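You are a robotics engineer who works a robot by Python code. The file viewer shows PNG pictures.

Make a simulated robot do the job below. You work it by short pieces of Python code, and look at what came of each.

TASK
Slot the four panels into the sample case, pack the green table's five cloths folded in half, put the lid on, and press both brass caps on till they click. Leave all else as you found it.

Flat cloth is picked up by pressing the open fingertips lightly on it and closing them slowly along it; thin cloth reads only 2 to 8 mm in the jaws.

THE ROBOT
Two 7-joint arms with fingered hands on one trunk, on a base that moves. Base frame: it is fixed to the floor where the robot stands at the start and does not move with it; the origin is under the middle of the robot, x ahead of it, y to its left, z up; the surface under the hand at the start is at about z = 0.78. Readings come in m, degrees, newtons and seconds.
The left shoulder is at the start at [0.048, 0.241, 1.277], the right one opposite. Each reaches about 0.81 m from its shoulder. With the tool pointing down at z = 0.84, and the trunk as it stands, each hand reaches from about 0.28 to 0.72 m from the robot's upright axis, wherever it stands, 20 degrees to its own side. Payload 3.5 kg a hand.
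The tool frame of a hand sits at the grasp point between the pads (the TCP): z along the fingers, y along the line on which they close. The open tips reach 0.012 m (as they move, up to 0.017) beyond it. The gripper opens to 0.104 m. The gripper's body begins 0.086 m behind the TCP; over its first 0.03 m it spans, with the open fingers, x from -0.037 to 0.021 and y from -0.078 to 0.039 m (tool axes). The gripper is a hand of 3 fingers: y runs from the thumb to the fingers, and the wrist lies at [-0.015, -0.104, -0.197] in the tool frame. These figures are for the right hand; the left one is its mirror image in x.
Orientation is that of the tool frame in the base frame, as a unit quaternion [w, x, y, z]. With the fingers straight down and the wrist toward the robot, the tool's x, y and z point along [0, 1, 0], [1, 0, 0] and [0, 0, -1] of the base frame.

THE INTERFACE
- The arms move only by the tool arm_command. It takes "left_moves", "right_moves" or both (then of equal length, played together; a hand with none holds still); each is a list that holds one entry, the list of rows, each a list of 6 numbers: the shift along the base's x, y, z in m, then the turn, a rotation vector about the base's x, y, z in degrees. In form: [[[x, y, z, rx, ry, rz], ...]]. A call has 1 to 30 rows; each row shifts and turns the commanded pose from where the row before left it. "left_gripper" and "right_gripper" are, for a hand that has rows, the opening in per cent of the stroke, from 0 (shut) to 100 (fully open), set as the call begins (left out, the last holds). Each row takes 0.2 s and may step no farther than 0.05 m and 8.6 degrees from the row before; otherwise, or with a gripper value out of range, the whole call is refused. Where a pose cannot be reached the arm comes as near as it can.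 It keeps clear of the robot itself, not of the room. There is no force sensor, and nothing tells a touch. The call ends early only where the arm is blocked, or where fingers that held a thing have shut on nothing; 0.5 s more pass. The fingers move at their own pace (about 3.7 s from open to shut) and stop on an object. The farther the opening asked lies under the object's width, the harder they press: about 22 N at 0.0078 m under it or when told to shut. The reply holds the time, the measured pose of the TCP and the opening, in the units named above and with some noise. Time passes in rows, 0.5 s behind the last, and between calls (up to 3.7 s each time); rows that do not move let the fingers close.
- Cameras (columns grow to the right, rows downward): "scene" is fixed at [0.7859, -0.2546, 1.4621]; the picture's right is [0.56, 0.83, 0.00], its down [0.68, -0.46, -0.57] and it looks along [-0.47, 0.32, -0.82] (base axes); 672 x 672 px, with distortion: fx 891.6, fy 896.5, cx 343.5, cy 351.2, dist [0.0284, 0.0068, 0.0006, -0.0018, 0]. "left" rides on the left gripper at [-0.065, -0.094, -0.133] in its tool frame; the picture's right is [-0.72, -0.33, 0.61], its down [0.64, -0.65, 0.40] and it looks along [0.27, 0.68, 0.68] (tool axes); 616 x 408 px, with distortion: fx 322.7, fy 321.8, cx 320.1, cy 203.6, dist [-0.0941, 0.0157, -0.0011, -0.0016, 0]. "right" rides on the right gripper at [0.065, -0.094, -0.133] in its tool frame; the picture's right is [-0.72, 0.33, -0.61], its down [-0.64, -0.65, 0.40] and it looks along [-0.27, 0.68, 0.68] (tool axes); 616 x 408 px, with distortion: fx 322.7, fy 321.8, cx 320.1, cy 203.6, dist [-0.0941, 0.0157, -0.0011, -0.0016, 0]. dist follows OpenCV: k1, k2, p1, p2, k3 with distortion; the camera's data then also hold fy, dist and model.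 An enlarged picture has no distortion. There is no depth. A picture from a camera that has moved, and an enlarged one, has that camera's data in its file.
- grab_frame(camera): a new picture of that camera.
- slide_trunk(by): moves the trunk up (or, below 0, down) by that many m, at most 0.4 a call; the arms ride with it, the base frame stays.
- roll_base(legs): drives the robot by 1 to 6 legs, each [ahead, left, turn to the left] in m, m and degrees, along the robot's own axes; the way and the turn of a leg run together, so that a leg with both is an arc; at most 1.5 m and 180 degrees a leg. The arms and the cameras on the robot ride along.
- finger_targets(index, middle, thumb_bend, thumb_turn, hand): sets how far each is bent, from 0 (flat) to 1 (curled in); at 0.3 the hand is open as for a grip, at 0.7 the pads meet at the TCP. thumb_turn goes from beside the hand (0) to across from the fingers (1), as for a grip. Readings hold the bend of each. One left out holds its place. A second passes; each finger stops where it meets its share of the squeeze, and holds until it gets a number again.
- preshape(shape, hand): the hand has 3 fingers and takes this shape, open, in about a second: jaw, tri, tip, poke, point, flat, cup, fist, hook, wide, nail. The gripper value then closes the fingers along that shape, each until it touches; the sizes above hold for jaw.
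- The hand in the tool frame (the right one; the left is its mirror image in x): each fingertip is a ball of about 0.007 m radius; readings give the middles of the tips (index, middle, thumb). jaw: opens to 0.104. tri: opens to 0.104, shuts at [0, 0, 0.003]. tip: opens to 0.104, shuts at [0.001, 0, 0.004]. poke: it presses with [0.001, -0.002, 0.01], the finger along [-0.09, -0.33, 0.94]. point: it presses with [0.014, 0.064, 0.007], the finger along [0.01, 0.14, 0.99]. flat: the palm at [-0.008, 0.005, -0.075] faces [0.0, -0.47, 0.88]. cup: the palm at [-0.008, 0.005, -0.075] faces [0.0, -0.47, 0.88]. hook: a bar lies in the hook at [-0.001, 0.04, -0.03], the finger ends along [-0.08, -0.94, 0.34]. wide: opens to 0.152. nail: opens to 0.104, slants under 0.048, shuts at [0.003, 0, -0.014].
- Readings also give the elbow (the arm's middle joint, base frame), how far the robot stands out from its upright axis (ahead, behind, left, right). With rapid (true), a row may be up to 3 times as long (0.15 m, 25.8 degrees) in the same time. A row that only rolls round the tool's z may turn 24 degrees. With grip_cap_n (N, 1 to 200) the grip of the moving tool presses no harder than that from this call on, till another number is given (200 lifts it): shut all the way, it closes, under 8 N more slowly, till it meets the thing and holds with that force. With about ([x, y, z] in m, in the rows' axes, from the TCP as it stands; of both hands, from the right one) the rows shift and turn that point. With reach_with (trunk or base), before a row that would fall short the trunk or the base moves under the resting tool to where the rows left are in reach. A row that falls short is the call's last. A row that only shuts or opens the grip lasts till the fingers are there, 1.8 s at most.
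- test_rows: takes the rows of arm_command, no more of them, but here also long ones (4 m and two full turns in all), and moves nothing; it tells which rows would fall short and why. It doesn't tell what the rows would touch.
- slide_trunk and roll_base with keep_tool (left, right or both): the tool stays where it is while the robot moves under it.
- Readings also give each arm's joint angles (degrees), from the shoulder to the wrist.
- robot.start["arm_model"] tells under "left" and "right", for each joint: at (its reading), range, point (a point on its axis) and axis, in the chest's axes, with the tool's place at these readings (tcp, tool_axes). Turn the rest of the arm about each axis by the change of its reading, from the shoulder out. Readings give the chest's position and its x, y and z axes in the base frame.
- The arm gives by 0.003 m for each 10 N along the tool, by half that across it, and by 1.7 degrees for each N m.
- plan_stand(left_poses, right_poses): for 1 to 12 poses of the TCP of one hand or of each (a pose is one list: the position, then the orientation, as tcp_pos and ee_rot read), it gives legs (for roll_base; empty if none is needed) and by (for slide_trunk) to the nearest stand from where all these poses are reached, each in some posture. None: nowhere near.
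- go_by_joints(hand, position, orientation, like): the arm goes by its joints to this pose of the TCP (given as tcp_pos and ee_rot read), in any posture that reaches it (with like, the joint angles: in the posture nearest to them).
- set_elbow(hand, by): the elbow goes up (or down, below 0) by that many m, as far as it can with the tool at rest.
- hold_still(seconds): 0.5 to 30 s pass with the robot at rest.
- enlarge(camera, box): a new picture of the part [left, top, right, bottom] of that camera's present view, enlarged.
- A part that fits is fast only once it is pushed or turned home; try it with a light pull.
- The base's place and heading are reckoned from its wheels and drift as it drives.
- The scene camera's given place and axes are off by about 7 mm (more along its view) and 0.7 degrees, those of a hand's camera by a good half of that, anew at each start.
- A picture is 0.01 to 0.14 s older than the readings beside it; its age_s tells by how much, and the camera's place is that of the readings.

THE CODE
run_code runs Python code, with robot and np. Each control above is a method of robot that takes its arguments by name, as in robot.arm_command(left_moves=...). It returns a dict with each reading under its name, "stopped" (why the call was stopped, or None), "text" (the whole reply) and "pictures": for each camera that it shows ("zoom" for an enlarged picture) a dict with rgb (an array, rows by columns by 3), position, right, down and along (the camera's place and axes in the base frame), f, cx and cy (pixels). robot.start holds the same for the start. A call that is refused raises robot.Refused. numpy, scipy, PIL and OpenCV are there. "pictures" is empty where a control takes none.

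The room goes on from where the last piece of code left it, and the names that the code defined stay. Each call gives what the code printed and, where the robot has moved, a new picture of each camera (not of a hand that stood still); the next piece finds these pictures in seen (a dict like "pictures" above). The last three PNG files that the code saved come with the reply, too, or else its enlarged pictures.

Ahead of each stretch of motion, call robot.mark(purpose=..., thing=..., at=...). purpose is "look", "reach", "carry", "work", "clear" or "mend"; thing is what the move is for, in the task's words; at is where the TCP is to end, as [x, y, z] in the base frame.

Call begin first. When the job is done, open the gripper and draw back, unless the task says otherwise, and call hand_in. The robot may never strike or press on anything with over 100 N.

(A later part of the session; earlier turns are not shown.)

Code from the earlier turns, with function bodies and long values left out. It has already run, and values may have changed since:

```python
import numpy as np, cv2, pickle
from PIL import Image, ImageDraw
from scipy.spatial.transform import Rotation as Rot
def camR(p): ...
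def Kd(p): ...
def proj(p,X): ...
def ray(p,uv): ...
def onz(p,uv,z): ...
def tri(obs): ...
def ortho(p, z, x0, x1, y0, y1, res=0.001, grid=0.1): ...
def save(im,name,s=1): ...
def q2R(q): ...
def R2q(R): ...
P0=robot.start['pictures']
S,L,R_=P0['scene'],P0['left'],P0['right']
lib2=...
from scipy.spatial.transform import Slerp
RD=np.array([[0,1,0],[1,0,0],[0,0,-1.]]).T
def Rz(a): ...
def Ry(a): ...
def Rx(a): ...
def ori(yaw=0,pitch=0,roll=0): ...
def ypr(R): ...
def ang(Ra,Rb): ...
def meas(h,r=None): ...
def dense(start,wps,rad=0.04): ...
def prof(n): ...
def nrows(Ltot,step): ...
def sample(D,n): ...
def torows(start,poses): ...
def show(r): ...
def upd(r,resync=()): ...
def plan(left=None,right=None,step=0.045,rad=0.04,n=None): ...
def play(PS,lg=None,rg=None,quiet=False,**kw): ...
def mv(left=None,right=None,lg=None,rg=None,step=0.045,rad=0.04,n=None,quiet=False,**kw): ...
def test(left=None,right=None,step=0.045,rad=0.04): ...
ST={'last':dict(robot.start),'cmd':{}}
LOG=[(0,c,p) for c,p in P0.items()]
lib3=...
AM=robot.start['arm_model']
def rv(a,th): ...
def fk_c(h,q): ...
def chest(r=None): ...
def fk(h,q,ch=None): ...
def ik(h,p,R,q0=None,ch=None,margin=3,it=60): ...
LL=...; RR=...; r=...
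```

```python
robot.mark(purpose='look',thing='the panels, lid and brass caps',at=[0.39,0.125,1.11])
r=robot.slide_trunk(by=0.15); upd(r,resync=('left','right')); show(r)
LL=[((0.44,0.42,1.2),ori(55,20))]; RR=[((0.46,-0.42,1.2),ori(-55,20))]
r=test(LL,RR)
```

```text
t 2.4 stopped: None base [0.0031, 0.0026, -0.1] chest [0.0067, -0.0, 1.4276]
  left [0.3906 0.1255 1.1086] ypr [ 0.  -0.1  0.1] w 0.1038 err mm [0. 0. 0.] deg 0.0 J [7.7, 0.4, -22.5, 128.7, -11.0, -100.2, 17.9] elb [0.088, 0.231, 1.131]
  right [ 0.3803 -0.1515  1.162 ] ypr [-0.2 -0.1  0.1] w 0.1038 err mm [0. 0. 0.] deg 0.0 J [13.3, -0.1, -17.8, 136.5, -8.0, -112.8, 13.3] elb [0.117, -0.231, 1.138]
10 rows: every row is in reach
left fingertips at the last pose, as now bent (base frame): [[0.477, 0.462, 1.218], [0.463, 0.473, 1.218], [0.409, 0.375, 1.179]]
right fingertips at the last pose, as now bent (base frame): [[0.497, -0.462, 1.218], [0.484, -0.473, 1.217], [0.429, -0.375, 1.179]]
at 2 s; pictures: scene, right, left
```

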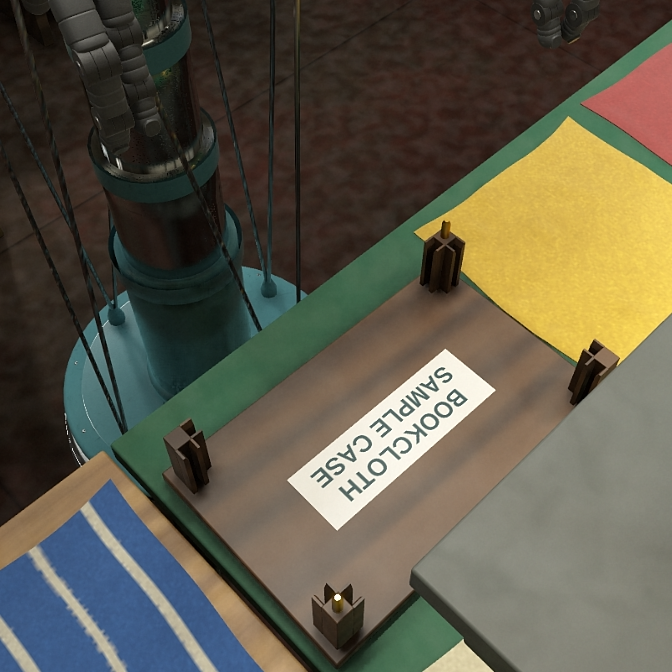

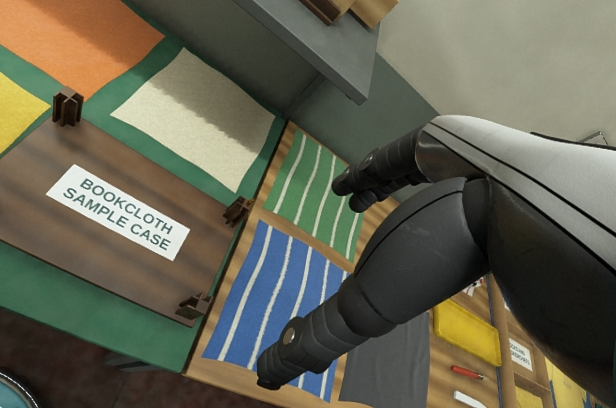

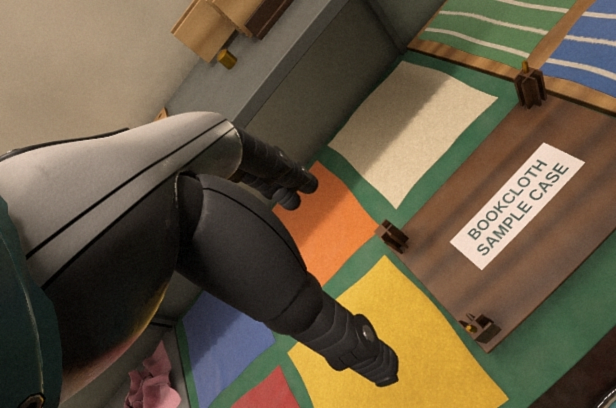

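```python
P1=dict(seen)
a=robot.enlarge(camera='left',box=[130,0,330,133])
b=robot.enlarge(camera='right',box=[250,0,420,113])
c=robot.enlarge(camera='right',box=[420,270,616,408])
```

```text
at 2 s; pictures: 017_zoom.png, 018_zoom.png, 019_zoom.png
```

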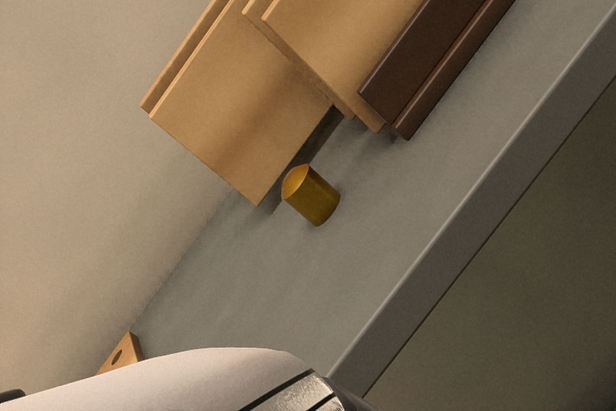

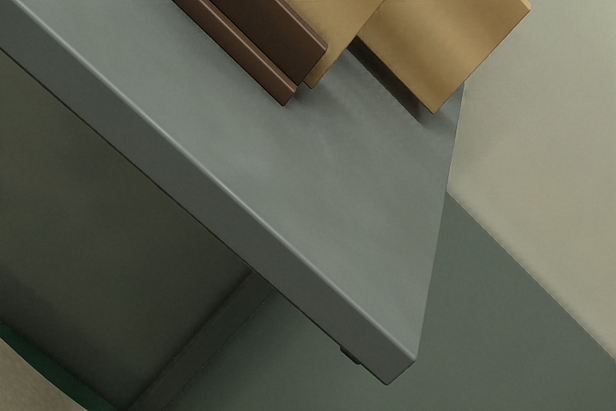

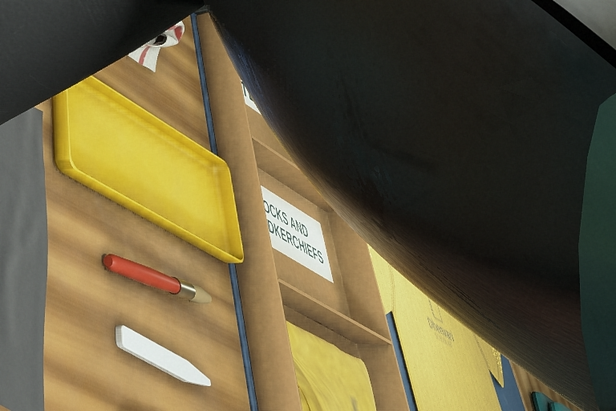

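```python
LL=[((0.50,0.45,1.31),ori(20,25))]; RR=[((0.60,-0.08,1.31),ori(9.5,20))]
r=test(LL,RR)
print(ik('left',*LL[0])[:3],ik('right',*RR[0])[:3])
for x in (0.76,0.82,0.88):
  for h in ('left','right'):
    r=robot.plan_stand(**{h+'_poses':[[x,0.05,1.17]+R2q(ori(9.5,0)),[x,0.05,1.26]+R2q(ori(9.5,0))]}); print(x,h,r['text'])
```

```text
11 rows: every row is in reach
left fingertips at the last pose, as now bent (base frame): [[0.552, 0.462, 1.333], [0.548, 0.478, 1.332], [0.45, 0.431, 1.284]]
right fingertips at the last pose, as now bent (base frame): [[0.654, -0.065, 1.328], [0.658, -0.081, 1.327], [0.546, -0.089, 1.288]]
(array([ 34.3457,  15.8795,  23.8272, 119.4659,   7.0512, -94.2727,  -4.0673]), np.float64(7.57939846748198e-05), np.float64(0.010374568483045198)) (array([ 52.285 ,   0.7673, -23.3455,  96.2246,   5.8821, -87.837 ,  18.0174]), np.float64(4.221413838397342e-05), np.float64(0.0014251136031955994))
0.76 left legs: [[0.15, 0.0, 0.0], [0.0, 0.0, -15.0]]
by: 0.0
0.76 right legs: [[0.15, 0.075, 0.0], [0.0, 0.0, 15.0]]
by: 0.0
0.82 left legs: [[0.15, 0.0, 0.0], [0.0, 0.0, -30.0]]
by: 0.0
0.82 right legs: [[0.15, 0.075, 0.0], [0.0, 0.0, 30.0]]
by: 0.0
0.88 left legs: [[0.15, 0.0, 0.0], [0.0, 0.0, -60.0]]
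by: 0.0
0.88 right legs: [[0.15, 0.0, 0.0], [0.0, 0.0, 60.0]]
by: 0.0
at 2 s; pictures: scene
```

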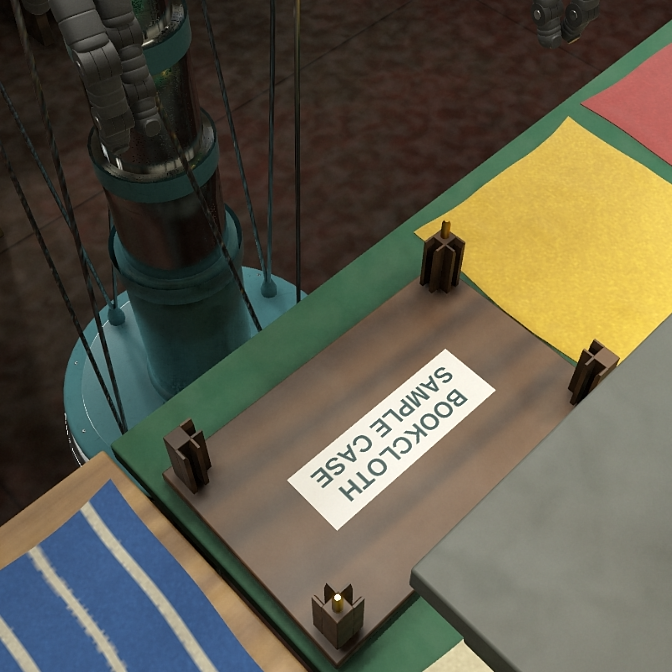

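```python
robot.mark(purpose='look',thing='the panels, lid and brass caps on the shelf',at=[0.60,-0.08,1.31])
r=mv(LL,RR)
```

```text
t 4.9 stopped: None base [0.0031, 0.0026, -0.1] chest [0.006, 0.0002, 1.4286]
  left [0.499  0.4499 1.3109] ypr [19.7 25.  -0. ] w 0.1038 err mm [-1.  -0.1  0.9] deg 0.3 J [27.8, 32.7, 14.8, 119.5, 17.9, -90.2, 14.3] elb [0.164, 0.41, 1.218]
  right [ 0.6001 -0.0802  1.3102] ypr [ 9.4 19.9  0.1] w 0.1038 err mm [ 0.1 -0.2  0.2] deg 0.2 J [59.0, 12.3, -37.1, 96.0, 17.0, -84.9, 32.1] elb [0.291, -0.288, 1.29]
at 5 s; pictures: scene, right, left
```

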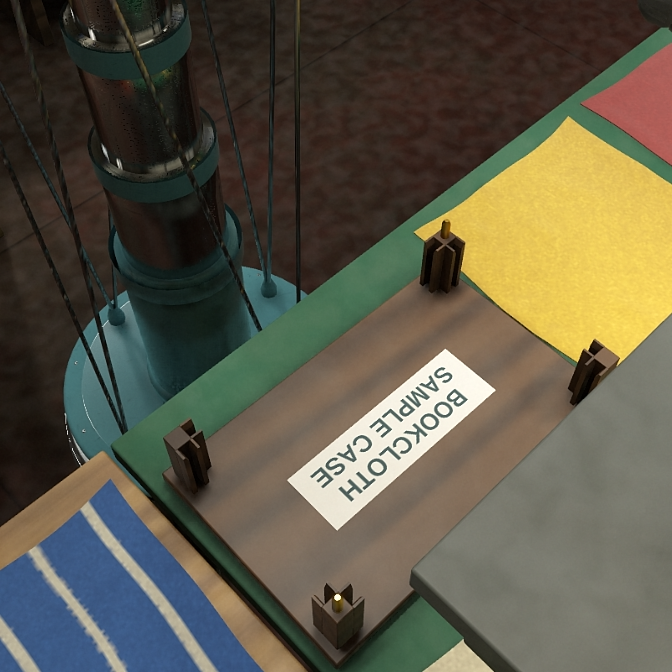

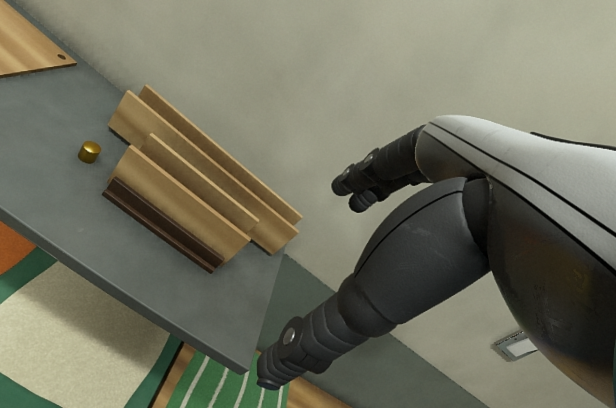

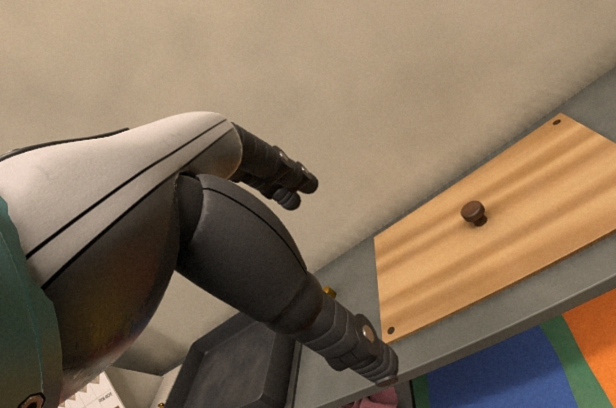

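```python
P2=dict(seen)
Z2r=robot.enlarge(camera='right',box=[60,70,330,290])['pictures']['zoom']
Z2l=robot.enlarge(camera='left',box=[140,250,400,408])['pictures']['zoom']
Z2k=robot.enlarge(camera='left',box=[420,170,540,250])['pictures']['zoom']
save(Z2r['rgb'],'a.png',2); save(Z2l['rgb'],'b.png',2); save(Z2k['rgb'],'c.png',1.5)
```

```text
at 5 s; pictures: a.png, b.png, c.png
```

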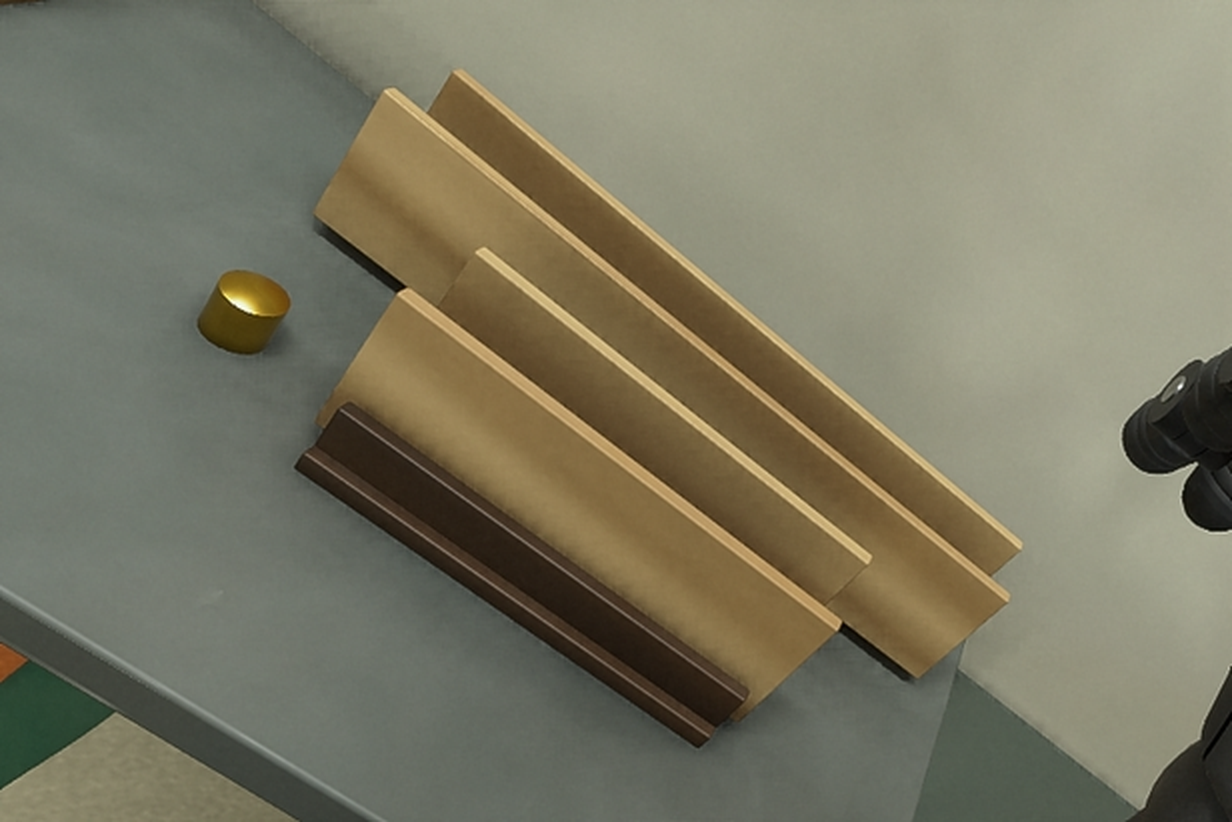

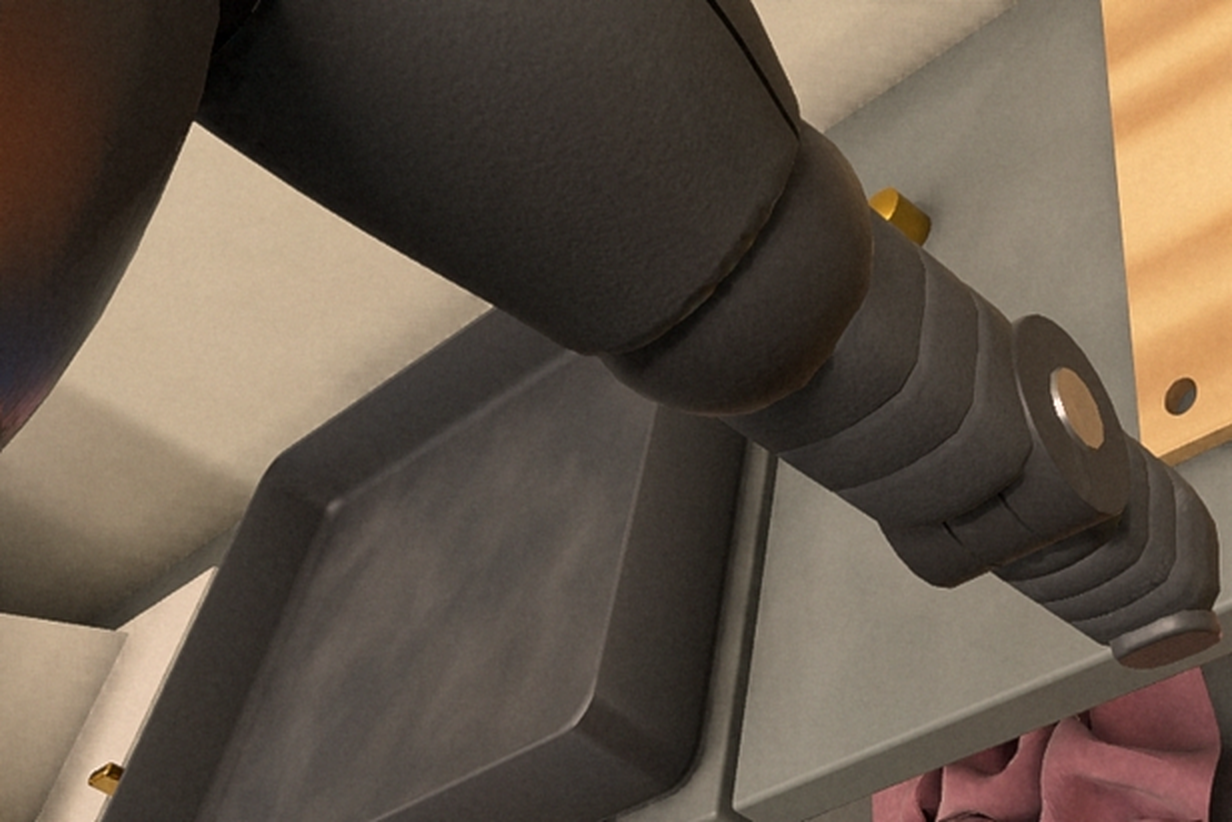

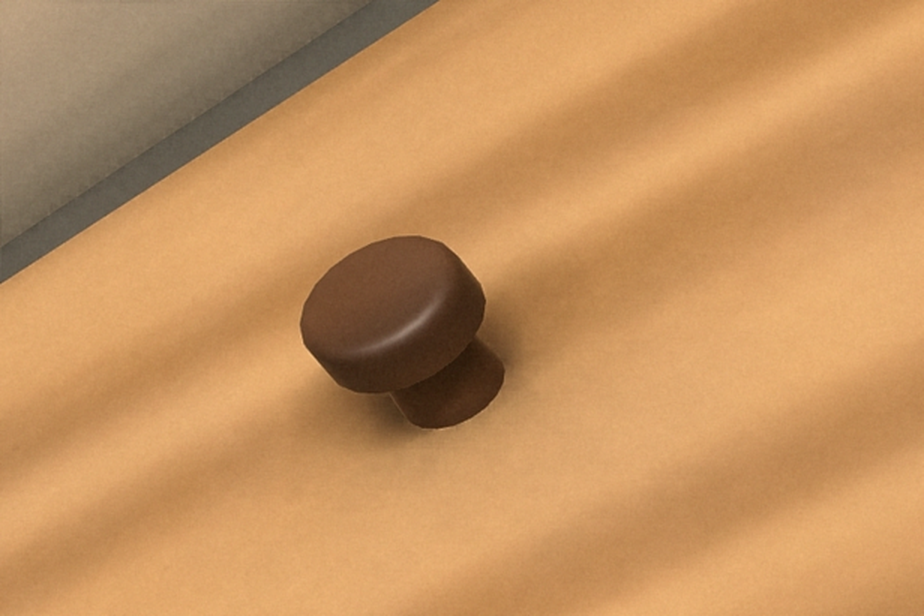

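```python
Z1l=a['pictures']['zoom']; Z1r=b['pictures']['zoom']
h=lambda u,v:((u+.5)/2-.5,(v+.5)/2-.5)
print('p3 TL',tri([(Z2r,h(386,91)),(Z1l,(150,116))]))
print('p4 TL',tri([(Z2r,h(455,71)),(Z1l,(140,105))]))
print('p3 BL',tri([(Z2r,h(315,213)),(Z1l,(258,206))]))
print('p1 TL',tri([(Z2r,h(399,292)),(Z1l,(262,17))]))
print('p2 TL',tri([(Z2r,h(477,251)),(Z1l,(243,12))]))
print('p1 BL',tri([(Z2r,h(316,421)),(Z1l,(376,132))]))
print('rack FL',tri([(Z2r,h(295,467)),(Z1l,(407,140))]))
print('cap top',tri([(Z2r,h(253,293)),(Z1l,(295,182))]))
print('rack FR',tri([(Z2r,h(702,748)),(Z1r,(284,106))]))
print('p3 BR',tri([(Z2r,h(915,678)),(Z1r,(433,113))]))
print('p3 TR',tri([(Z2r,h(1008,600)),(Z1r,(531,8))]))
print('p1 BR',tri([(Z2r,h(738,721)),(Z1r,(311,89))]))
print('shelf corner',tri([(P2['right'],(247,372)),(Z1r,(416,360)),(S,(412,571))]))
print('lid hole',tri([(P2['right'],(62,56.5)),(P2['left'],(557,122.5)),(Z1l,(118,356))]))
for n,p,z in [('lid',P2['left'],1.113)]:
    print(onz(p,[(562,113),(374,238),(383,342),(557,122.5),(391,330.5),(479,221)],z))
print('cap2',onz(Z2l,h(912,232),1.106))
save(ortho(P2['left'],1.11,0.4,1.05,0.0,1.0,0.001),'a.png'); save(ortho(P2['right'],1.105,0.55,1.05,-0.3,0.5,0.0008),'b.png')
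```

```text
p3 TL (array([0.7929, 0.1694, 1.1732]), [[2.1, 5.5], [-7.9, 1.1]])
p4 TL (array([0.832 , 0.1768, 1.1737]), [[1.8, 5.1], [-7.5, 1.0]])
p3 BL (array([0.7945, 0.1702, 1.1145]), [[2.3, 5.4], [-7.6, 1.5]])
p1 TL (array([0.7262, 0.0969, 1.1729]), [[2.4, 6.0], [-8.9, 1.8]])
p2 TL (array([0.7655, 0.1041, 1.1729]), [[2.0, 5.5], [-8.3, 1.6]])
p1 BL (array([0.7268, 0.0971, 1.1144]), [[2.2, 5.1], [-7.4, 1.9]])
rack FL (array([0.7162, 0.0895, 1.106 ]), [[2.3, 5.2], [-7.5, 2.1]])
cap top (array([0.7379, 0.1387, 1.1236]), [[2.6, 5.7], [-8.0, 1.8]])
rack FR (array([ 0.7466, -0.0557,  1.1057]), [[0.9, 0.5], [-1.4, -1.1]])
p3 BR (array([ 0.8475, -0.1023,  1.114 ]), [[1.5, 0.8], [-2.6, -1.6]])
p3 TR (array([ 0.85  , -0.1029,  1.1719]), [[1.2, 0.6], [-2.2, -1.3]])
p1 BR (array([ 0.7598, -0.0585,  1.1129]), [[1.3, 0.7], [-2.1, -1.6]])
shelf corner (array([ 0.6857, -0.1557,  1.1002]), [[2.1, -2.8], [-7.3, 0.9], [-6.6, -1.8]])
lid hole (array([0.8288, 0.2977, 1.1114]), [[1.2, 3.1], [0.1, -1.2], [-6.7, 4.1]])
[[0.8382 0.2871 1.113 ]
 [0.7866 0.6079 1.113 ]
 [0.5876 0.5721 1.113 ]
 [0.8239 0.299  1.113 ]
 [0.5999 0.5613 1.113 ]
 [0.7143 0.4322 1.113 ]]
cap2 [0.7035 0.6931 1.106 ]
at 5 s; pictures: a.png, b.png
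```

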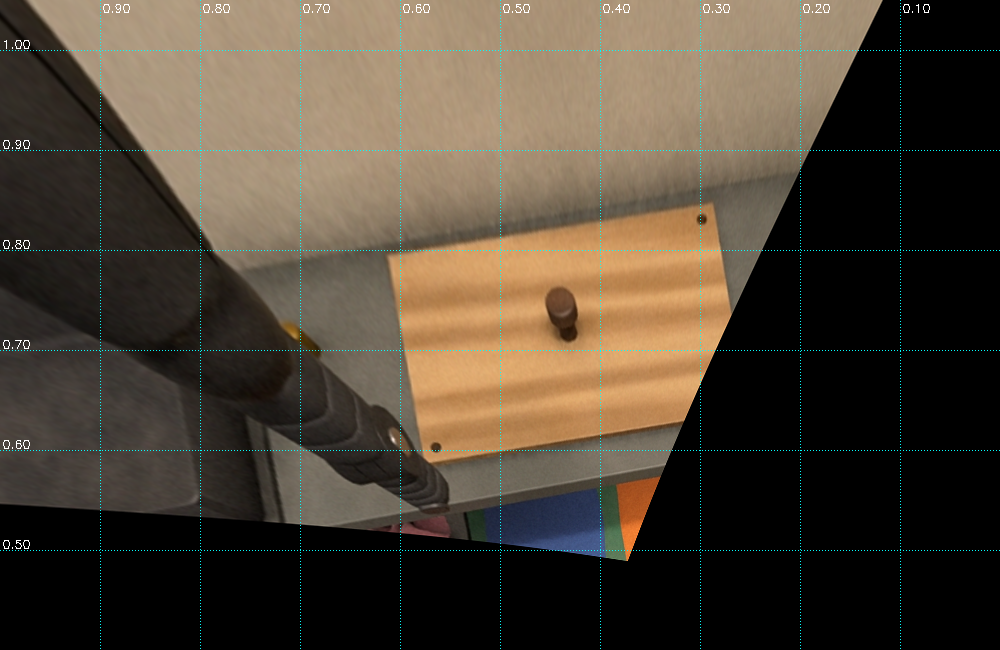

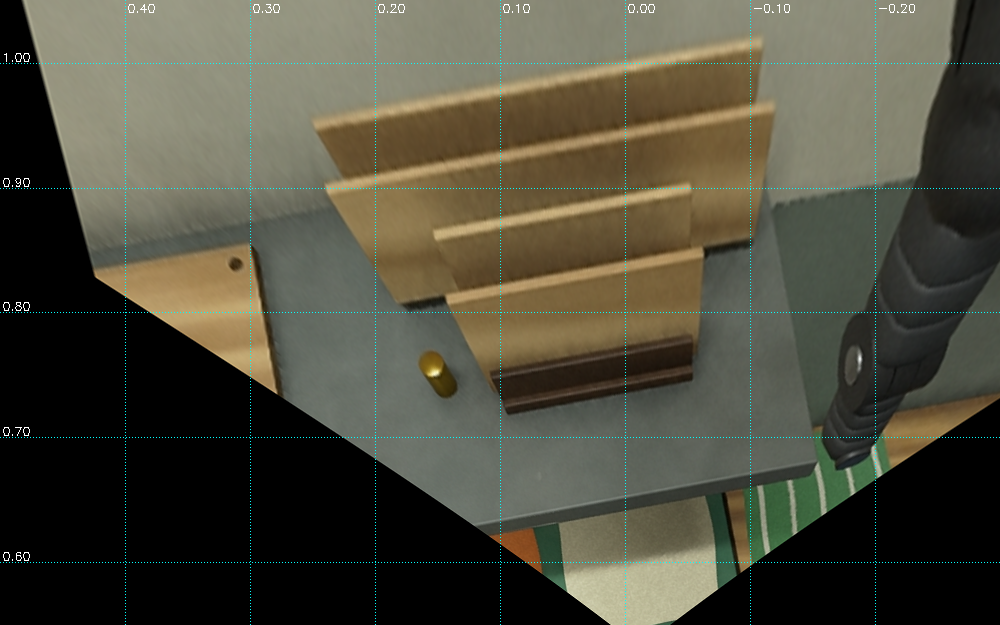

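```python
def zoom(cam,box):
    p=robot.enlarge(camera=cam,box=[int(x) for x in box])['pictures']['zoom']; return p
def zat(cam,X,half=56,ref=None):
    ref=ref or [p for t,c,p in LOG if c==cam][-1]; u,v=proj(ref,X); H,W=ref['rgb'].shape[:2]; hv=half*H/W
    u=np.clip(u,half,W-half); v=np.clip(v,hv,H-hv)
    return zoom(cam,[u-half,v-hv,u+half,v+hv])
ZS={}
ZS['NL']=zoom('scene',[386,200,498,312]); ZS['NR']=zoom('scene',[140,400,252,512])
ZS['FL']=zoom('scene',[540,316,652,428]); ZS['FR']=zoom('scene',[282,560,394,672])
save(ZS['FL']['rgb'],'a.png',1.5); save(ZS['FR']['rgb'],'b.png',1.5); save(ZS['NL']['rgb'],'c.png',1.5)
print({k:v for k,v in ZS['NL'].items() if k!='rgb'})
```

```text
{'position': array([ 0.7859, -0.2546,  1.4621]), 'right': array([0.5586, 0.8295, 0.    ]), 'down': array([ 0.6831, -0.46  , -0.5673]), 'along': array([-0.4706,  0.3169, -0.8235]), 'f': 5351.2, 'cx': -255.3, 'cy': 904.1, 'age_s': 0.106}
at 5 s; pictures: a.png, b.png, c.png
```

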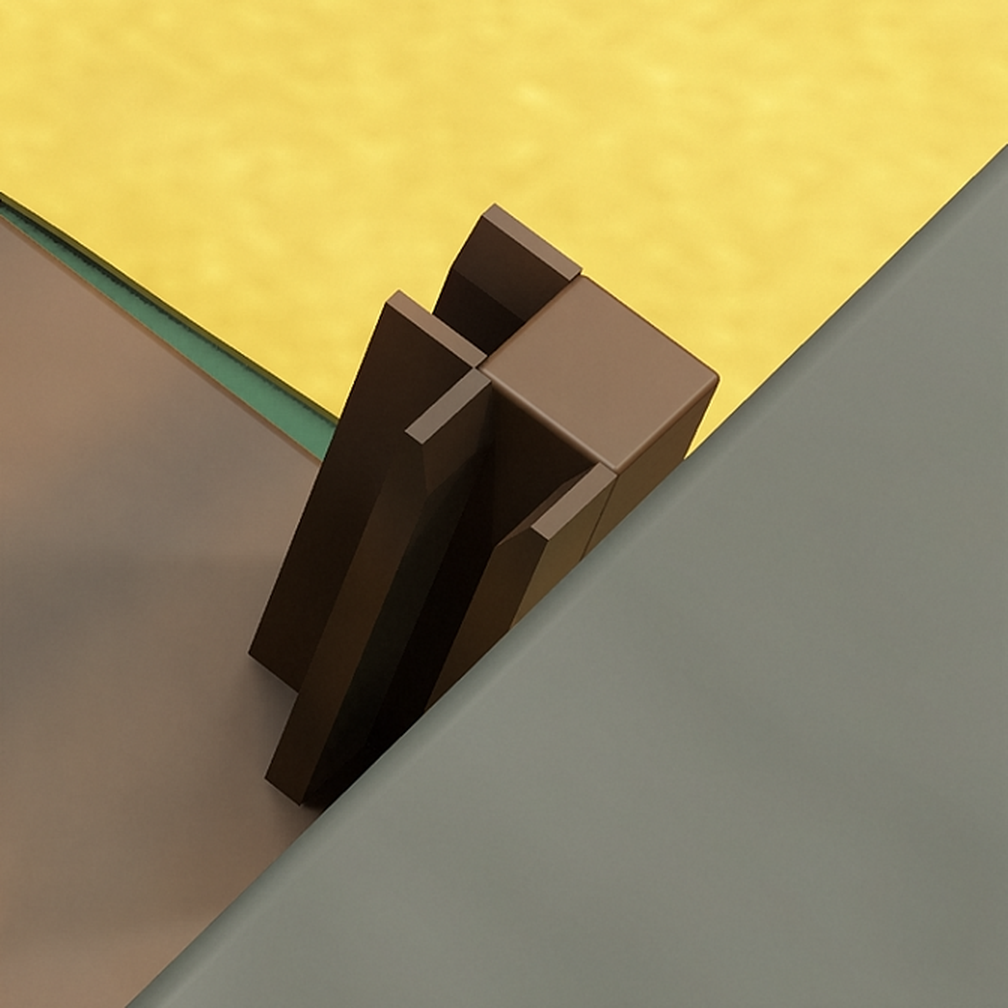

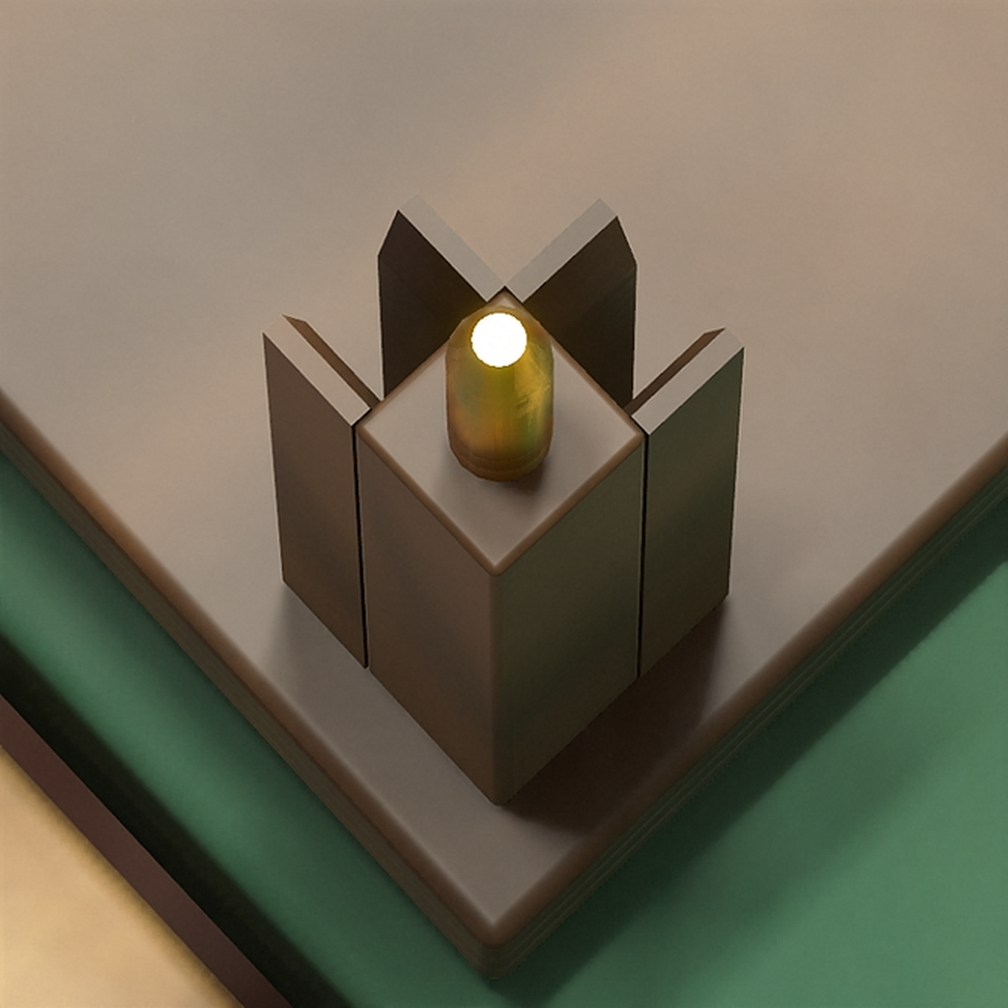

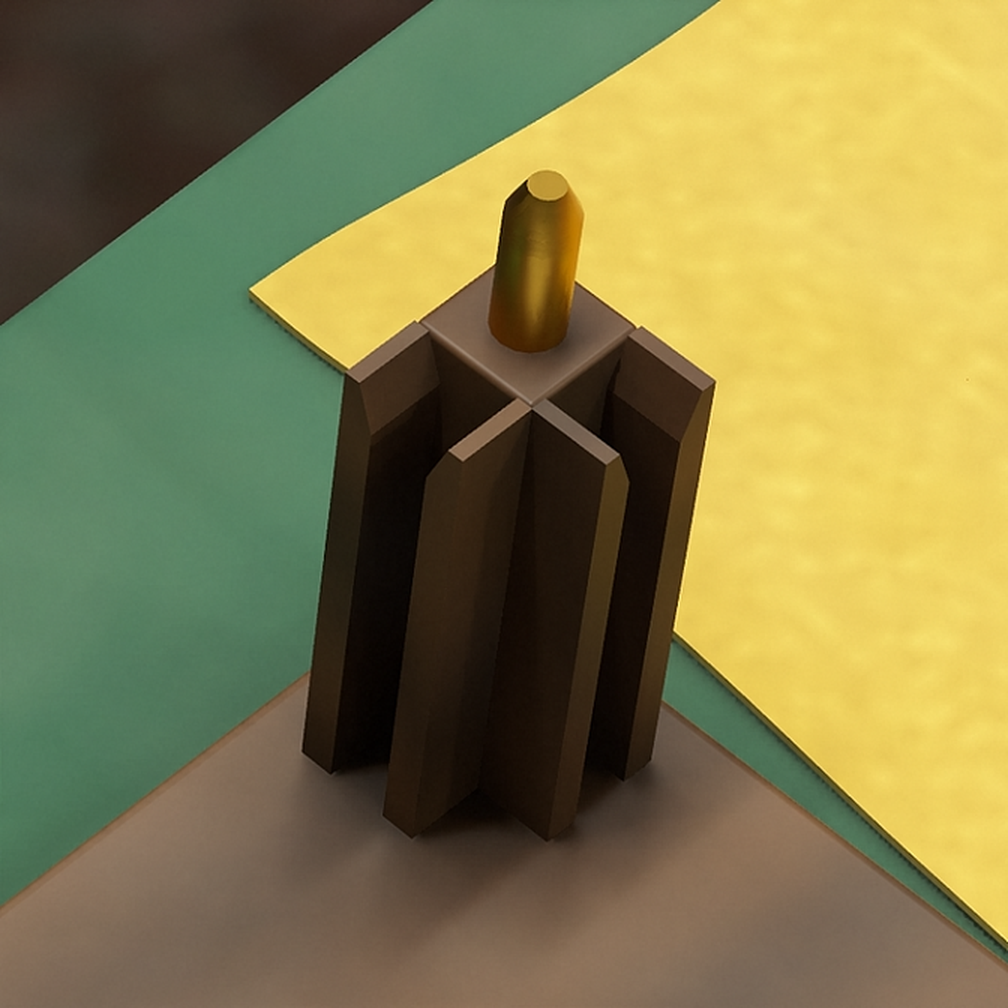

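```python
lib4 = r'''
from scipy.ndimage import map_coordinates, gaussian_filter
PAR={}; PRI={}; OBS=[]
def par(n,v,s): PAR.setdefault(n,float(v)); PRI[n]=(float(v),s)
for c_,st,sr in (('scene',0.005,0.5),('left',0.003,0.3),('right',0.003,0.3)):
    for k in 'xyz': par(c_+'_t'+k,0,st); par(c_+'_r'+k,0,sr)
def tag(p,cam,ep=None,shot=None):
    p['cam']=cam; p['ep']=ST.get('ep',0) if ep is None else ep
    p['shot']=shot if shot is not None else '%s%.1f'%(cam[0],ST['last']['clock']); return p
def epT(ep,V=None):
    V=V or PAR
    if 'e%d_x'%ep not in V: return np.eye(3),np.zeros(3)
    a=np.radians(V['e%d_a'%ep]); R=np.array([[np.cos(a),-np.sin(a),0],[np.sin(a),np.cos(a),0],[0,0,1]]); o=np.array([0.5,0.1,0])
    return R,o-R@o+np.array([V['e%d_x'%ep],V['e%d_y'%ep],V['e%d_z'%ep]])
def rvm(w):
    t=np.linalg.norm(w); return np.eye(3) if t<1e-12 else rv(w,t)
def cor(p,V=None,world=True):
    V=V or PAR; c=p['cam']; R=camR(p); U,_,Vt=np.linalg.svd(R); R=U@Vt
    pos=np.array(p['position'])+R.T@np.array([V[c+'_t'+k] for k in 'xyz'])
    R=rvm(np.array([V[c+'_r'+k] for k in 'xyz']))@R
    if c!='scene' and world:
        s=p['shot']
        if s+'_tx' in V:
            pos=pos+np.array([V[s+'_t'+k] for k in 'xyz']); R=rvm(np.array([V[s+'_r'+k] for k in 'xyz']))@R
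        Re,te=epT(p['ep'],V); pos=Re@pos+te; R=R@Re.T
    q=dict(p); q['position']=pos; q['right'],q['down'],q['along']=R; return q
def shotpar(p):
    if p['cam']!='scene':
        for k in 'xyz': par(p['shot']+'_t'+k,0,0.0005); par(p['shot']+'_r'+k,0,0.08)
def nrm(p,uv):
    K,d=Kd(p); n=cv2.undistortPointsIter(np.asarray(uv,float).reshape(-1,1,2),K,d,None,None,(3,50,1e-9)).reshape(-1,2); return np.c_[n,np.ones(len(n))]
def addpt(p,f,uv,s=1.0,name=''):
    shotpar(p); OBS.append(dict(p=p,f=f,n=nrm(p,uv)[0],s=s,kind='p',name=name))
def edgepts(p,A,B,r=4,N=14,t=(0.08,0.92),pol=0,thr=4):
    q=cor(p); ts=np.linspace(t[0],t[1],N)[:,None]; X=A+(B-A)*ts; uv=proj(q,X); d=proj(q,X+(B-A)*1e-3)-uv
    if '_g' not in p: p['_g']=gaussian_filter(p['rgb'].astype(np.float32),(0.7,0.7,0))
    g=p['_g']; H,W=g.shape[:2]; out=[]
    for c,dd in zip(uv,d):
        if not(r+3<c[0]<W-r-3 and r+3<c[1]<H-r-3): continue
        dd=dd/np.linalg.norm(dd); nn=np.array([-dd[1],dd[0]]); s=np.arange(-r,r+.01,0.25)
        pr=0
        for o in (-2,-1,0,1,2):
            xy=c+o*dd+s[:,None]*nn; pr=pr+np.stack([map_coordinates(g[...,k],[xy[:,1],xy[:,0]],order=1) for k in range(3)],-1)/5
        gr=np.linalg.norm(pr[4:]-pr[:-4],axis=1); i=gr.argmax()
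        if gr[i]<thr or i==0 or i==len(gr)-1: continue
        lo,hi=max(i-4,0),min(i+5,len(gr)); w=np.clip(gr[lo:hi]-0.5*gr[i],0,None)
        out.append(c+nn*(s[2:-2][lo:hi]@w/w.sum()))
    return np.array(out)
def addline(p,f,s=0.5,name='',**kw):
    A,B=f(PAR); e=edgepts(p,np.array(A),np.array(B),**kw)
    if len(e)<4: return 0
    n=nrm(p,e); xy=n[:,:2]*p['f']; best=None
    for i in range(len(xy)):
        for j in range(i+2,len(xy)):
            d=xy[j]-xy[i]; d=np.array([-d[1],d[0]])/np.linalg.norm(d); m=np.abs((xy-xy[i])@d)<0.6
            if best is None or m.sum()>best.sum(): best=m
    if best.sum()<max(4,0.5*len(e)): return 0
    xy=xy[best]; m=xy.mean(0); d=np.linalg.svd(xy-m)[2][0]; tt=(xy-m)@d
    n=np.c_[np.array([m+d*tt.min(),m+d*tt.max()])/p['f'],np.ones(2)]
    shotpar(p); OBS.append(dict(p=p,f=f,n=n,s=s,kind='l',name=name)); return int(best.sum())
def resid(V,obs):
    cache={}; out=[]
    for o in obs:
        k=id(o['p'])
        if k not in cache: q=cor(o['p'],V); cache[k]=(q['position'],camR(q))
        pos,R=cache[k]; f=o['p']['f']
        if o['kind']=='p':
            x=R@(np.array(o['f'](V))-pos); out.append((x[:2]/x[2]-o['n'][:2])*f)
        else:
            A,B=o['f'](V); a=R@(np.array(A)-pos); b=R@(np.array(B)-pos)
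            l=np.array([a[1]*b[2]-a[2]*b[1],a[2]*b[0]-a[0]*b[2],a[0]*b[1]-a[1]*b[0]]); out.append(o['n']@l/np.hypot(l[0],l[1])*f)
    return out
def solve(names=None,obs=None,verbose=True,it=5):
    obs=OBS if obs is None else obs; names=list(names or PAR); sg=np.array([PRI[n][1] for n in names]); m0=np.array([PRI[n][0] for n in names])
    x=(np.array([PAR[n] for n in names])-m0)/sg; w=np.repeat([1/o['s'] for o in obs],2)
    def F(x): return np.concatenate(resid({**PAR,**dict(zip(names,m0+x*sg))},obs))*w
    for k in range(it):
        r=F(x); J=np.array([(F(x+1e-4*np.eye(len(x))[i])-r)/1e-4 for i in range(len(x))]).T
        dx=np.zeros(len(x))
        for j in range(12):
            W=1/np.sqrt(1+((r+J@dx)/2)**2) if (j or k) else np.ones(len(r)); Hh=(J.T*W)@J+np.eye(len(x)); dx=-np.linalg.solve(Hh,(J.T*W)@r+x)
        x=x+dx
        if np.abs(J@dx).max()<0.02: break
    PAR.update(zip(names,(m0+x*sg).tolist())); SD.update(zip(names,np.sqrt(np.diag(np.linalg.inv(Hh)))*sg))
    rs=resid(PAR,obs)
    if verbose:
        print('rms',np.sqrt(np.mean(F(x)**2)).round(2),'n',len(obs))
        for o,r in zip(obs,rs):
            if np.abs(r).max()>3*o['s']: print('  out',o['p']['shot'],o['name'],r.round(1))
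SD={}
def pp(*pre):
    print(', '.join('%s=%.4f(%.4f)'%(n,PAR[n],SD.get(n,0)) for n in PAR if n.startswith(pre)))
def frm(V,n,a,b,z):
    t=np.radians(V[n+'_a']); c,s=np.cos(t),np.sin(t); return np.array([V[n+'_x']+c*a-s*b,V[n+'_y']+s*a+c*b,V[n+'_z']+z])
def draw(p,segs=(),pts=(),s=2,col=(0,255,0),world=True):
    q=cor(p,world=world); im=np.array(Image.fromarray(p['rgb']).resize((int(p['rgb'].shape[1]*s),int(p['rgb'].shape[0]*s)),Image.LANCZOS))
    for A,B in segs:
        uv=(proj(q,np.linspace(A,B,24))+.5)*s-.5
        for a,b in zip(uv[:-1],uv[1:]):
            if np.abs(np.r_[a,b]).max()<5000: cv2.line(im,tuple((a*16).astype(int).tolist()),tuple((b*16).astype(int).tolist()),col,1,cv2.LINE_AA,4)
    for X in pts:
        a=(proj(q,X)+.5)*s-.5
        if np.abs(a).max()<5000: cv2.circle(im,tuple((a*16).astype(int).tolist()),48,(255,0,255),1,cv2.LINE_AA,4)
    return im
'''
open('lib4.py','w').write(lib4); exec(lib4); ST['ep']=0
for i,P in enumerate((P0,P1,P2)):
    for c,p in P.items(): tag(p,c,0,c[0]+'P%d'%i)
for p in ZS.values(): tag(p,'scene',0,'s')
tag(Z1l,'left',0,'lP1'); tag(Z1r,'right',0,'rP1'); tag(Z2r,'right',0,'rP2'); tag(Z2l,'left',0,'lP2'); tag(Z2k,'left',0,'lP2')
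for n,v,s in [('case_x',.498,.02),('case_y',-.012,.02),('case_z',.793,.01),('case_a',9,3),('A',.092,.02),('B',.152,.02),('c',.008,.005),('rl',.01,.005),('t',.002,.002),('T',.004,.002),('H',.06,.01),('pin',.02,.01),('la',.03,.01),('lb',.095,.01),('la0',0,.001),('lb0',0,.001)]: par(n,v,s)
def cp(expr):
    code=compile(expr,'e','eval'); return lambda V: frm(V,'case',*eval(code,{},V))
picks={'FL':{'A-c-rl,B+c,H':(495,204),'A-c-rl,B+c-t,H':(483,214),'A-c-rl,B-c,H':(386,301),'A-c-rl,B-c+t,H':(399,290),'A-c-rl,B-c,0':(248,653),'A-c,B-c-rl,H':(405,431),'A-c+t,B-c-rl,H':(421,443),'A-c,B-c-rl,0':(265,778),'A-c+T,B-c-rl,0':(300,805),'A+c,B-c-rl,H':(548,540),'A+c-t,B-c-rl,H':(532,527),'A-c,B-c,H':(477,368)},
'FR':{'A-c,-B+c,H':(505,287),'A-c-rl,-B+c,H':(416,196),'A-c-rl,-B+c-t,H':(398,210),'A-c-rl,-B-c,H':(263,333),'A-c-rl,-B-c+t,H':(281,319),'A-c-rl,-B-c,0':(283,581),'A-c,-B+c+rl,H':(602,198),'A-c+t,-B+c+rl,H':(618,215),'A+c,-B+c+rl,H':(744,347),'A+c-t,-B+c+rl,H':(727,330),'A+c,-B+c+rl,0':(728,595),'A,-B,H+pin':(499,339)},
'NL':{'-A+c,B-c,H':(532,406),'-A-c,B-c-rl,H':(345,373),'-A-c+t,B-c-rl,H':(358,382),'-A-c,B-c-rl,0':(302,752),'-A-c+T,B-c-rl,0':(331,773),'-A+c,B-c-rl,H':(463,461),'-A+c-t,B-c-rl,H':(449,452),'-A+c,B-c-rl,0':(413,838),'-A+c-T,B-c-rl,0':(383,817),'-A+c+rl,B-c,H':(607,464),'-A+c+rl,B-c+t,H':(620,455),'-A+c+rl,B-c,0':(549,841),'-A+c+rl,B+c,H':(716,382),'-A+c+rl,B+c-t,H':(703,391),'-A+c+rl,B+c,0':(651,761),'-A+c+rl,B+c-T,0':(624,781),'-A,B,H+pin':(547,185)},
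'NR':{'-A-c,-B+c+rl,H':(296,105),'-A-c+t,-B+c+rl,H':(305,113),'-A+c,-B+c+rl,H':(373,182),'-A+c-t,-B+c+rl,H':(364,174),'-A+c,-B+c+rl,0':(429,401),'-A+c+rl,-B+c,H':(360,281),'-A+c+rl,-B+c-t,H':(349,289),'-A+c+rl,-B+c,0':(416,493),'-A+c+rl,-B-c,H':(260,357),'-A+c+rl,-B-c+t,H':(271,349),'-A+c+rl,-B-c,0':(325,565)}}
sc=lambda uv,s:((uv[0]+.5)/s-.5,(uv[1]+.5)/s-.5)
for k,d in picks.items():
    for e,uv in d.items(): addpt(ZS[k],cp(e),sc(uv,1 if k=='NR' else 1.5),1.0,k+e)
LC=['la0-la,lb0+lb,0.0003','la0+la,lb0+lb,0.0003','la0+la,lb0-lb,0.0003','la0-la,lb0-lb,0.0003']
n0=len(OBS)
for p,uvs in [(S,[(445.5,349),(495,390),(337.5,530),(287.5,480.5)]),(L,[(444.5,232.5),(407,200.5),(527,69),(581,86)]),(R_,[(46.5,132),(84,100),(228,190),(209,226.5)]),(P1['left'],[(482,269),(450,240),(545,143),(585,164)]),(P1['right'],[(46,194),(76,164),(190,229),(174,261)])]:
    for e,uv in zip(LC,uvs): addpt(p,cp(e),uv,1.0,'lab'+e)
solve(); pp('case','A','B','c','rl','t','T','H','pin','la','lb'); pp('scene','left','right')
```

```text
rms 0.57 n 72
case_x=0.4981(0.0025), case_y=-0.0130(0.0024), case_z=0.7943(0.0034), case_a=9.3255(0.2408), A=0.0907(0.0006), B=0.1511(0.0010), c=0.0080(0.0001), rl=0.0102(0.0001), t=0.0018(0.0000), T=0.0041(0.0001), H=0.0604(0.0004), pin=0.0203(0.0002), la=0.0299(0.0003), lb=0.0953(0.0007), la0=0.0001(0.0004), lb0=-0.0000(0.0004)
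scene_tx=-0.0051(0.0027), scene_rx=0.0157(0.0267), scene_ty=0.0010(0.0028), scene_ry=-0.0733(0.1396), scene_tz=0.0008(0.0041), scene_rz=0.0404(0.1991), left_tx=-0.0030(0.0023), left_rx=0.1755(0.2432), left_ty=0.0002(0.0025), left_ry=0.1256(0.2381), left_tz=-0.0005(0.0023), left_rz=0.1368(0.2204), right_tx=-0.0006(0.0024), right_rx=0.0825(0.2378), right_ty=0.0008(0.0024), right_ry=0.0155(0.2363), right_tz=0.0017(0.0023), right_rz=-0.0461(0.2283)
at 5 s; pictures: none, as the robot has not moved
```

```python
del OBS[n0:]
for p in (S,L,R_,P1['left'],P1['right']):
    for i in range(4): addline(p,(lambda V,a=cp(LC[i]),b=cp(LC[(i+1)%4]):(a(V),b(V))),0.3,'lab%d'%i,r=2.5)
def fp(fr,expr):
    code=compile(expr,'e','eval'); return lambda V: frm(V,fr,*eval(code,{},V))
def fl(fr,e1,e2):
    a,b=fp(fr,e1),fp(fr,e2); return lambda V:(a(V),b(V))
for n,v,s in [('rack_x',.803,.02),('rack_y',.028,.02),('rack_z',1.113,.01),('rack_a',9.3,3),('Ls',.082,.01),('Ll',.142,.01),('Hp',.059,.005),('th',.003,.0005)]: par(n,v,s)
for i in range(1,5): par('pa%d'%i,-0.1+0.04*i,0.001); par('pb%d'%i,0,0.001); par('pl%d'%i,0,0.001)
def pc(i,side,top,face=-1):
    Ln='Ls' if i<3 else 'Ll'
    return 'pa%d+(%d)*th+%s,pb%d+(%d)*%s,%s'%(i,face,'pl%d'%i if top else '0',i,side,Ln,'Hp' if top else '0')
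n1=len(OBS)
for p,s_,d in [(Z2r,2,{pc(3,1,1):(386,91),pc(4,1,1):(455,71),pc(3,1,0):(315,213),pc(1,1,1):(399,292),pc(2,1,1):(477,251),pc(1,1,0):(316,421),pc(3,-1,0):(915,678),pc(3,-1,1):(1007,602),pc(1,-1,0):(738,721),pc(1,-1,1):(838,630),pc(2,-1,1):(869,564),pc(4,-1,1):(1020,549)}),
 (Z1l,1,{pc(3,1,1):(150,116),pc(4,1,1):(140,105),pc(3,1,0):(258,206),pc(1,1,1):(262,17),pc(2,1,1):(243,12),pc(1,1,0):(376,132)}),
 (Z1r,1,{pc(3,-1,0):(433,113),pc(3,-1,1):(531,8),pc(1,-1,0):(311,89)})]:
    for e,uv in d.items(): addpt(p,fp('rack',e),sc(uv,s_),1.0,e)
def free(n,X,s=0.05):
    for k,v in zip('xyz',X): par(n+'_'+k,v,s)
    return lambda V:np.array([V[n+'_x'],V[n+'_y'],V[n+'_z']])
f=free('cap1',(0.738,0.139,1.124)); addpt(Z2r,f,sc((253,293),2),1.0,'cap1'); addpt(Z1l,f,(295,182),1.0,'cap1')
f=free('rkFL',(0.716,0.089,1.106)); addpt(Z2r,f,sc((295,467),2),1.0,'rkFL'); addpt(Z1l,f,(407,140),1.0,'rkFL')
f=free('rkFR',(0.746,-0.056,1.106)); addpt(Z2r,f,sc((702,748),2),1.0,'rkFR'); addpt(Z1r,f,(284,106),1.0,'rkFR')
for n,v,s in [('lid_x',.714,.02),('lid_y',.432,.02),('lid_z',1.112,.01),('lid_a',9.3,3),('Da',.101,.01),('Db',.162,.01)]: par(n,v,s)
for p,e,uv in [(P2['right'],'A,-B,0',(62,56.5)),(P2['left'],'A,-B,0',(557,122.5)),(Z1l,'A,-B,0',(118,356)),(P2['left'],'-A,B,0',(391,330.5)),(Z2l,'-A,B,0',sc((1181,396),2)),(P2['left'],'Da,-Db,0',(562,113)),(P2['left'],'Da,Db,0',(374,238)),(P2['right'],'Da,-Db,0',(77,62))]:
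    addpt(p,fp('lid',e),uv,1.0,'lid'+e)
solve(); pp('case','A','B','H','rack','L','th','pa','pb','pl','lid','D','cap','rk'); pp('scene','left','right')
def panel_segs(i,V=PAR):
    g=lambda *a: fp('rack',pc(i,*a))(V)
    return [(g(1,1),g(-1,1)),(g(1,1,1),g(-1,1,1)),(g(1,0),g(1,1)),(g(-1,0),g(-1,1)),(g(1,0),g(-1,0))]
def case_segs(V=PAR):
    out=[]; A,B,c,rl,H,t,T=[V[k] for k in ('A','B','c','rl','H','t','T')]
    for sa in (1,-1):
        for sb in (1,-1):
            o=[(A+c,B+c),(A-c-rl,B+c),(A-c-rl,B+c-t),(A-c,B+c-t),(A-c,B-c+t),(A-c-rl,B-c+t),(A-c-rl,B-c),(A-c,B-c),(A-c,B-c-rl),(A-c+t,B-c-rl),(A-c+t,B-c),(A+c-t,B-c),(A+c-t,B-c-rl),(A+c,B-c-rl)]
            Q=[frm(V,'case',sa*a,sb*b,H) for a,b in o]; out+=list(zip(Q,Q[1:]+Q[:1]))
    return out
save(draw(Z2r,sum([panel_segs(i) for i in range(1,5)],[])),'a.png'); save(draw(L,case_segs()),'b.png'); save(draw(R_,case_segs()),'c.png')
```

```text
rms 0.45 n 107
case_x=0.4970(0.0021), case_y=-0.0131(0.0021), case_z=0.7953(0.0025), case_a=9.6206(0.1351), A=0.0905(0.0003), B=0.1509(0.0005), H=0.0603(0.0002), rack_x=0.8062(0.0027), rack_y=0.0310(0.0022), rack_z=1.1116(0.0022), rack_a=10.5807(0.2533), Ls=0.0809(0.0004), Ll=0.1408(0.0006), Hp=0.0589(0.0004), th=0.0030(0.0005), pa1=-0.0600(0.0007), pb1=-0.0001(0.0006), pl1=-0.0002(0.0007), pa2=-0.0200(0.0008), pb2=-0.0001(0.0006), pl2=-0.0000(0.0008), pa3=0.0200(0.0007), pb3=0.0000(0.0006), pl3=-0.0004(0.0007), pa4=0.0601(0.0009), pb4=0.0002(0.0006), pl4=0.0001(0.0009), cap1_x=0.7406(0.0026), cap1_y=0.1409(0.0022), cap1_z=1.1208(0.0023), rkFL_x=0.7186(0.0025), rkFL_y=0.0910(0.0021), rkFL_z=1.1034(0.0023), rkFR_x=0.7467(0.0030), rkFR_y=-0.0572(0.0022), rkFR_z=1.1039(0.0024), lid_x=0.7157(0.0024), lid_y=0.4333(0.0023), lid_z=1.1089(0.0023), lid_a=9.9392(0.2788), Da=0.1029(0.0014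), Db=0.1647(0.0009)
scene_tx=-0.0038(0.0024), scene_rx=0.0151(0.0266), scene_ty=-0.0000(0.0022), scene_ry=0.0946(0.0829), scene_tz=0.0019(0.0027), scene_rz=0.2832(0.1124), left_tx=-0.0021(0.0019), left_rx=0.2620(0.1822), left_ty=0.0009(0.0020), left_ry=0.0188(0.1430), left_tz=-0.0007(0.0018), left_rz=0.2213(0.1119), right_tx=0.0007(0.0021), right_rx=0.1656(0.1724), right_ty=0.0005(0.0019), right_ry=0.0474(0.1523), right_tz=0.0008(0.0017), right_rz=0.2348(0.1048)
at 5 s; pictures: a.png, b.png, c.png
```

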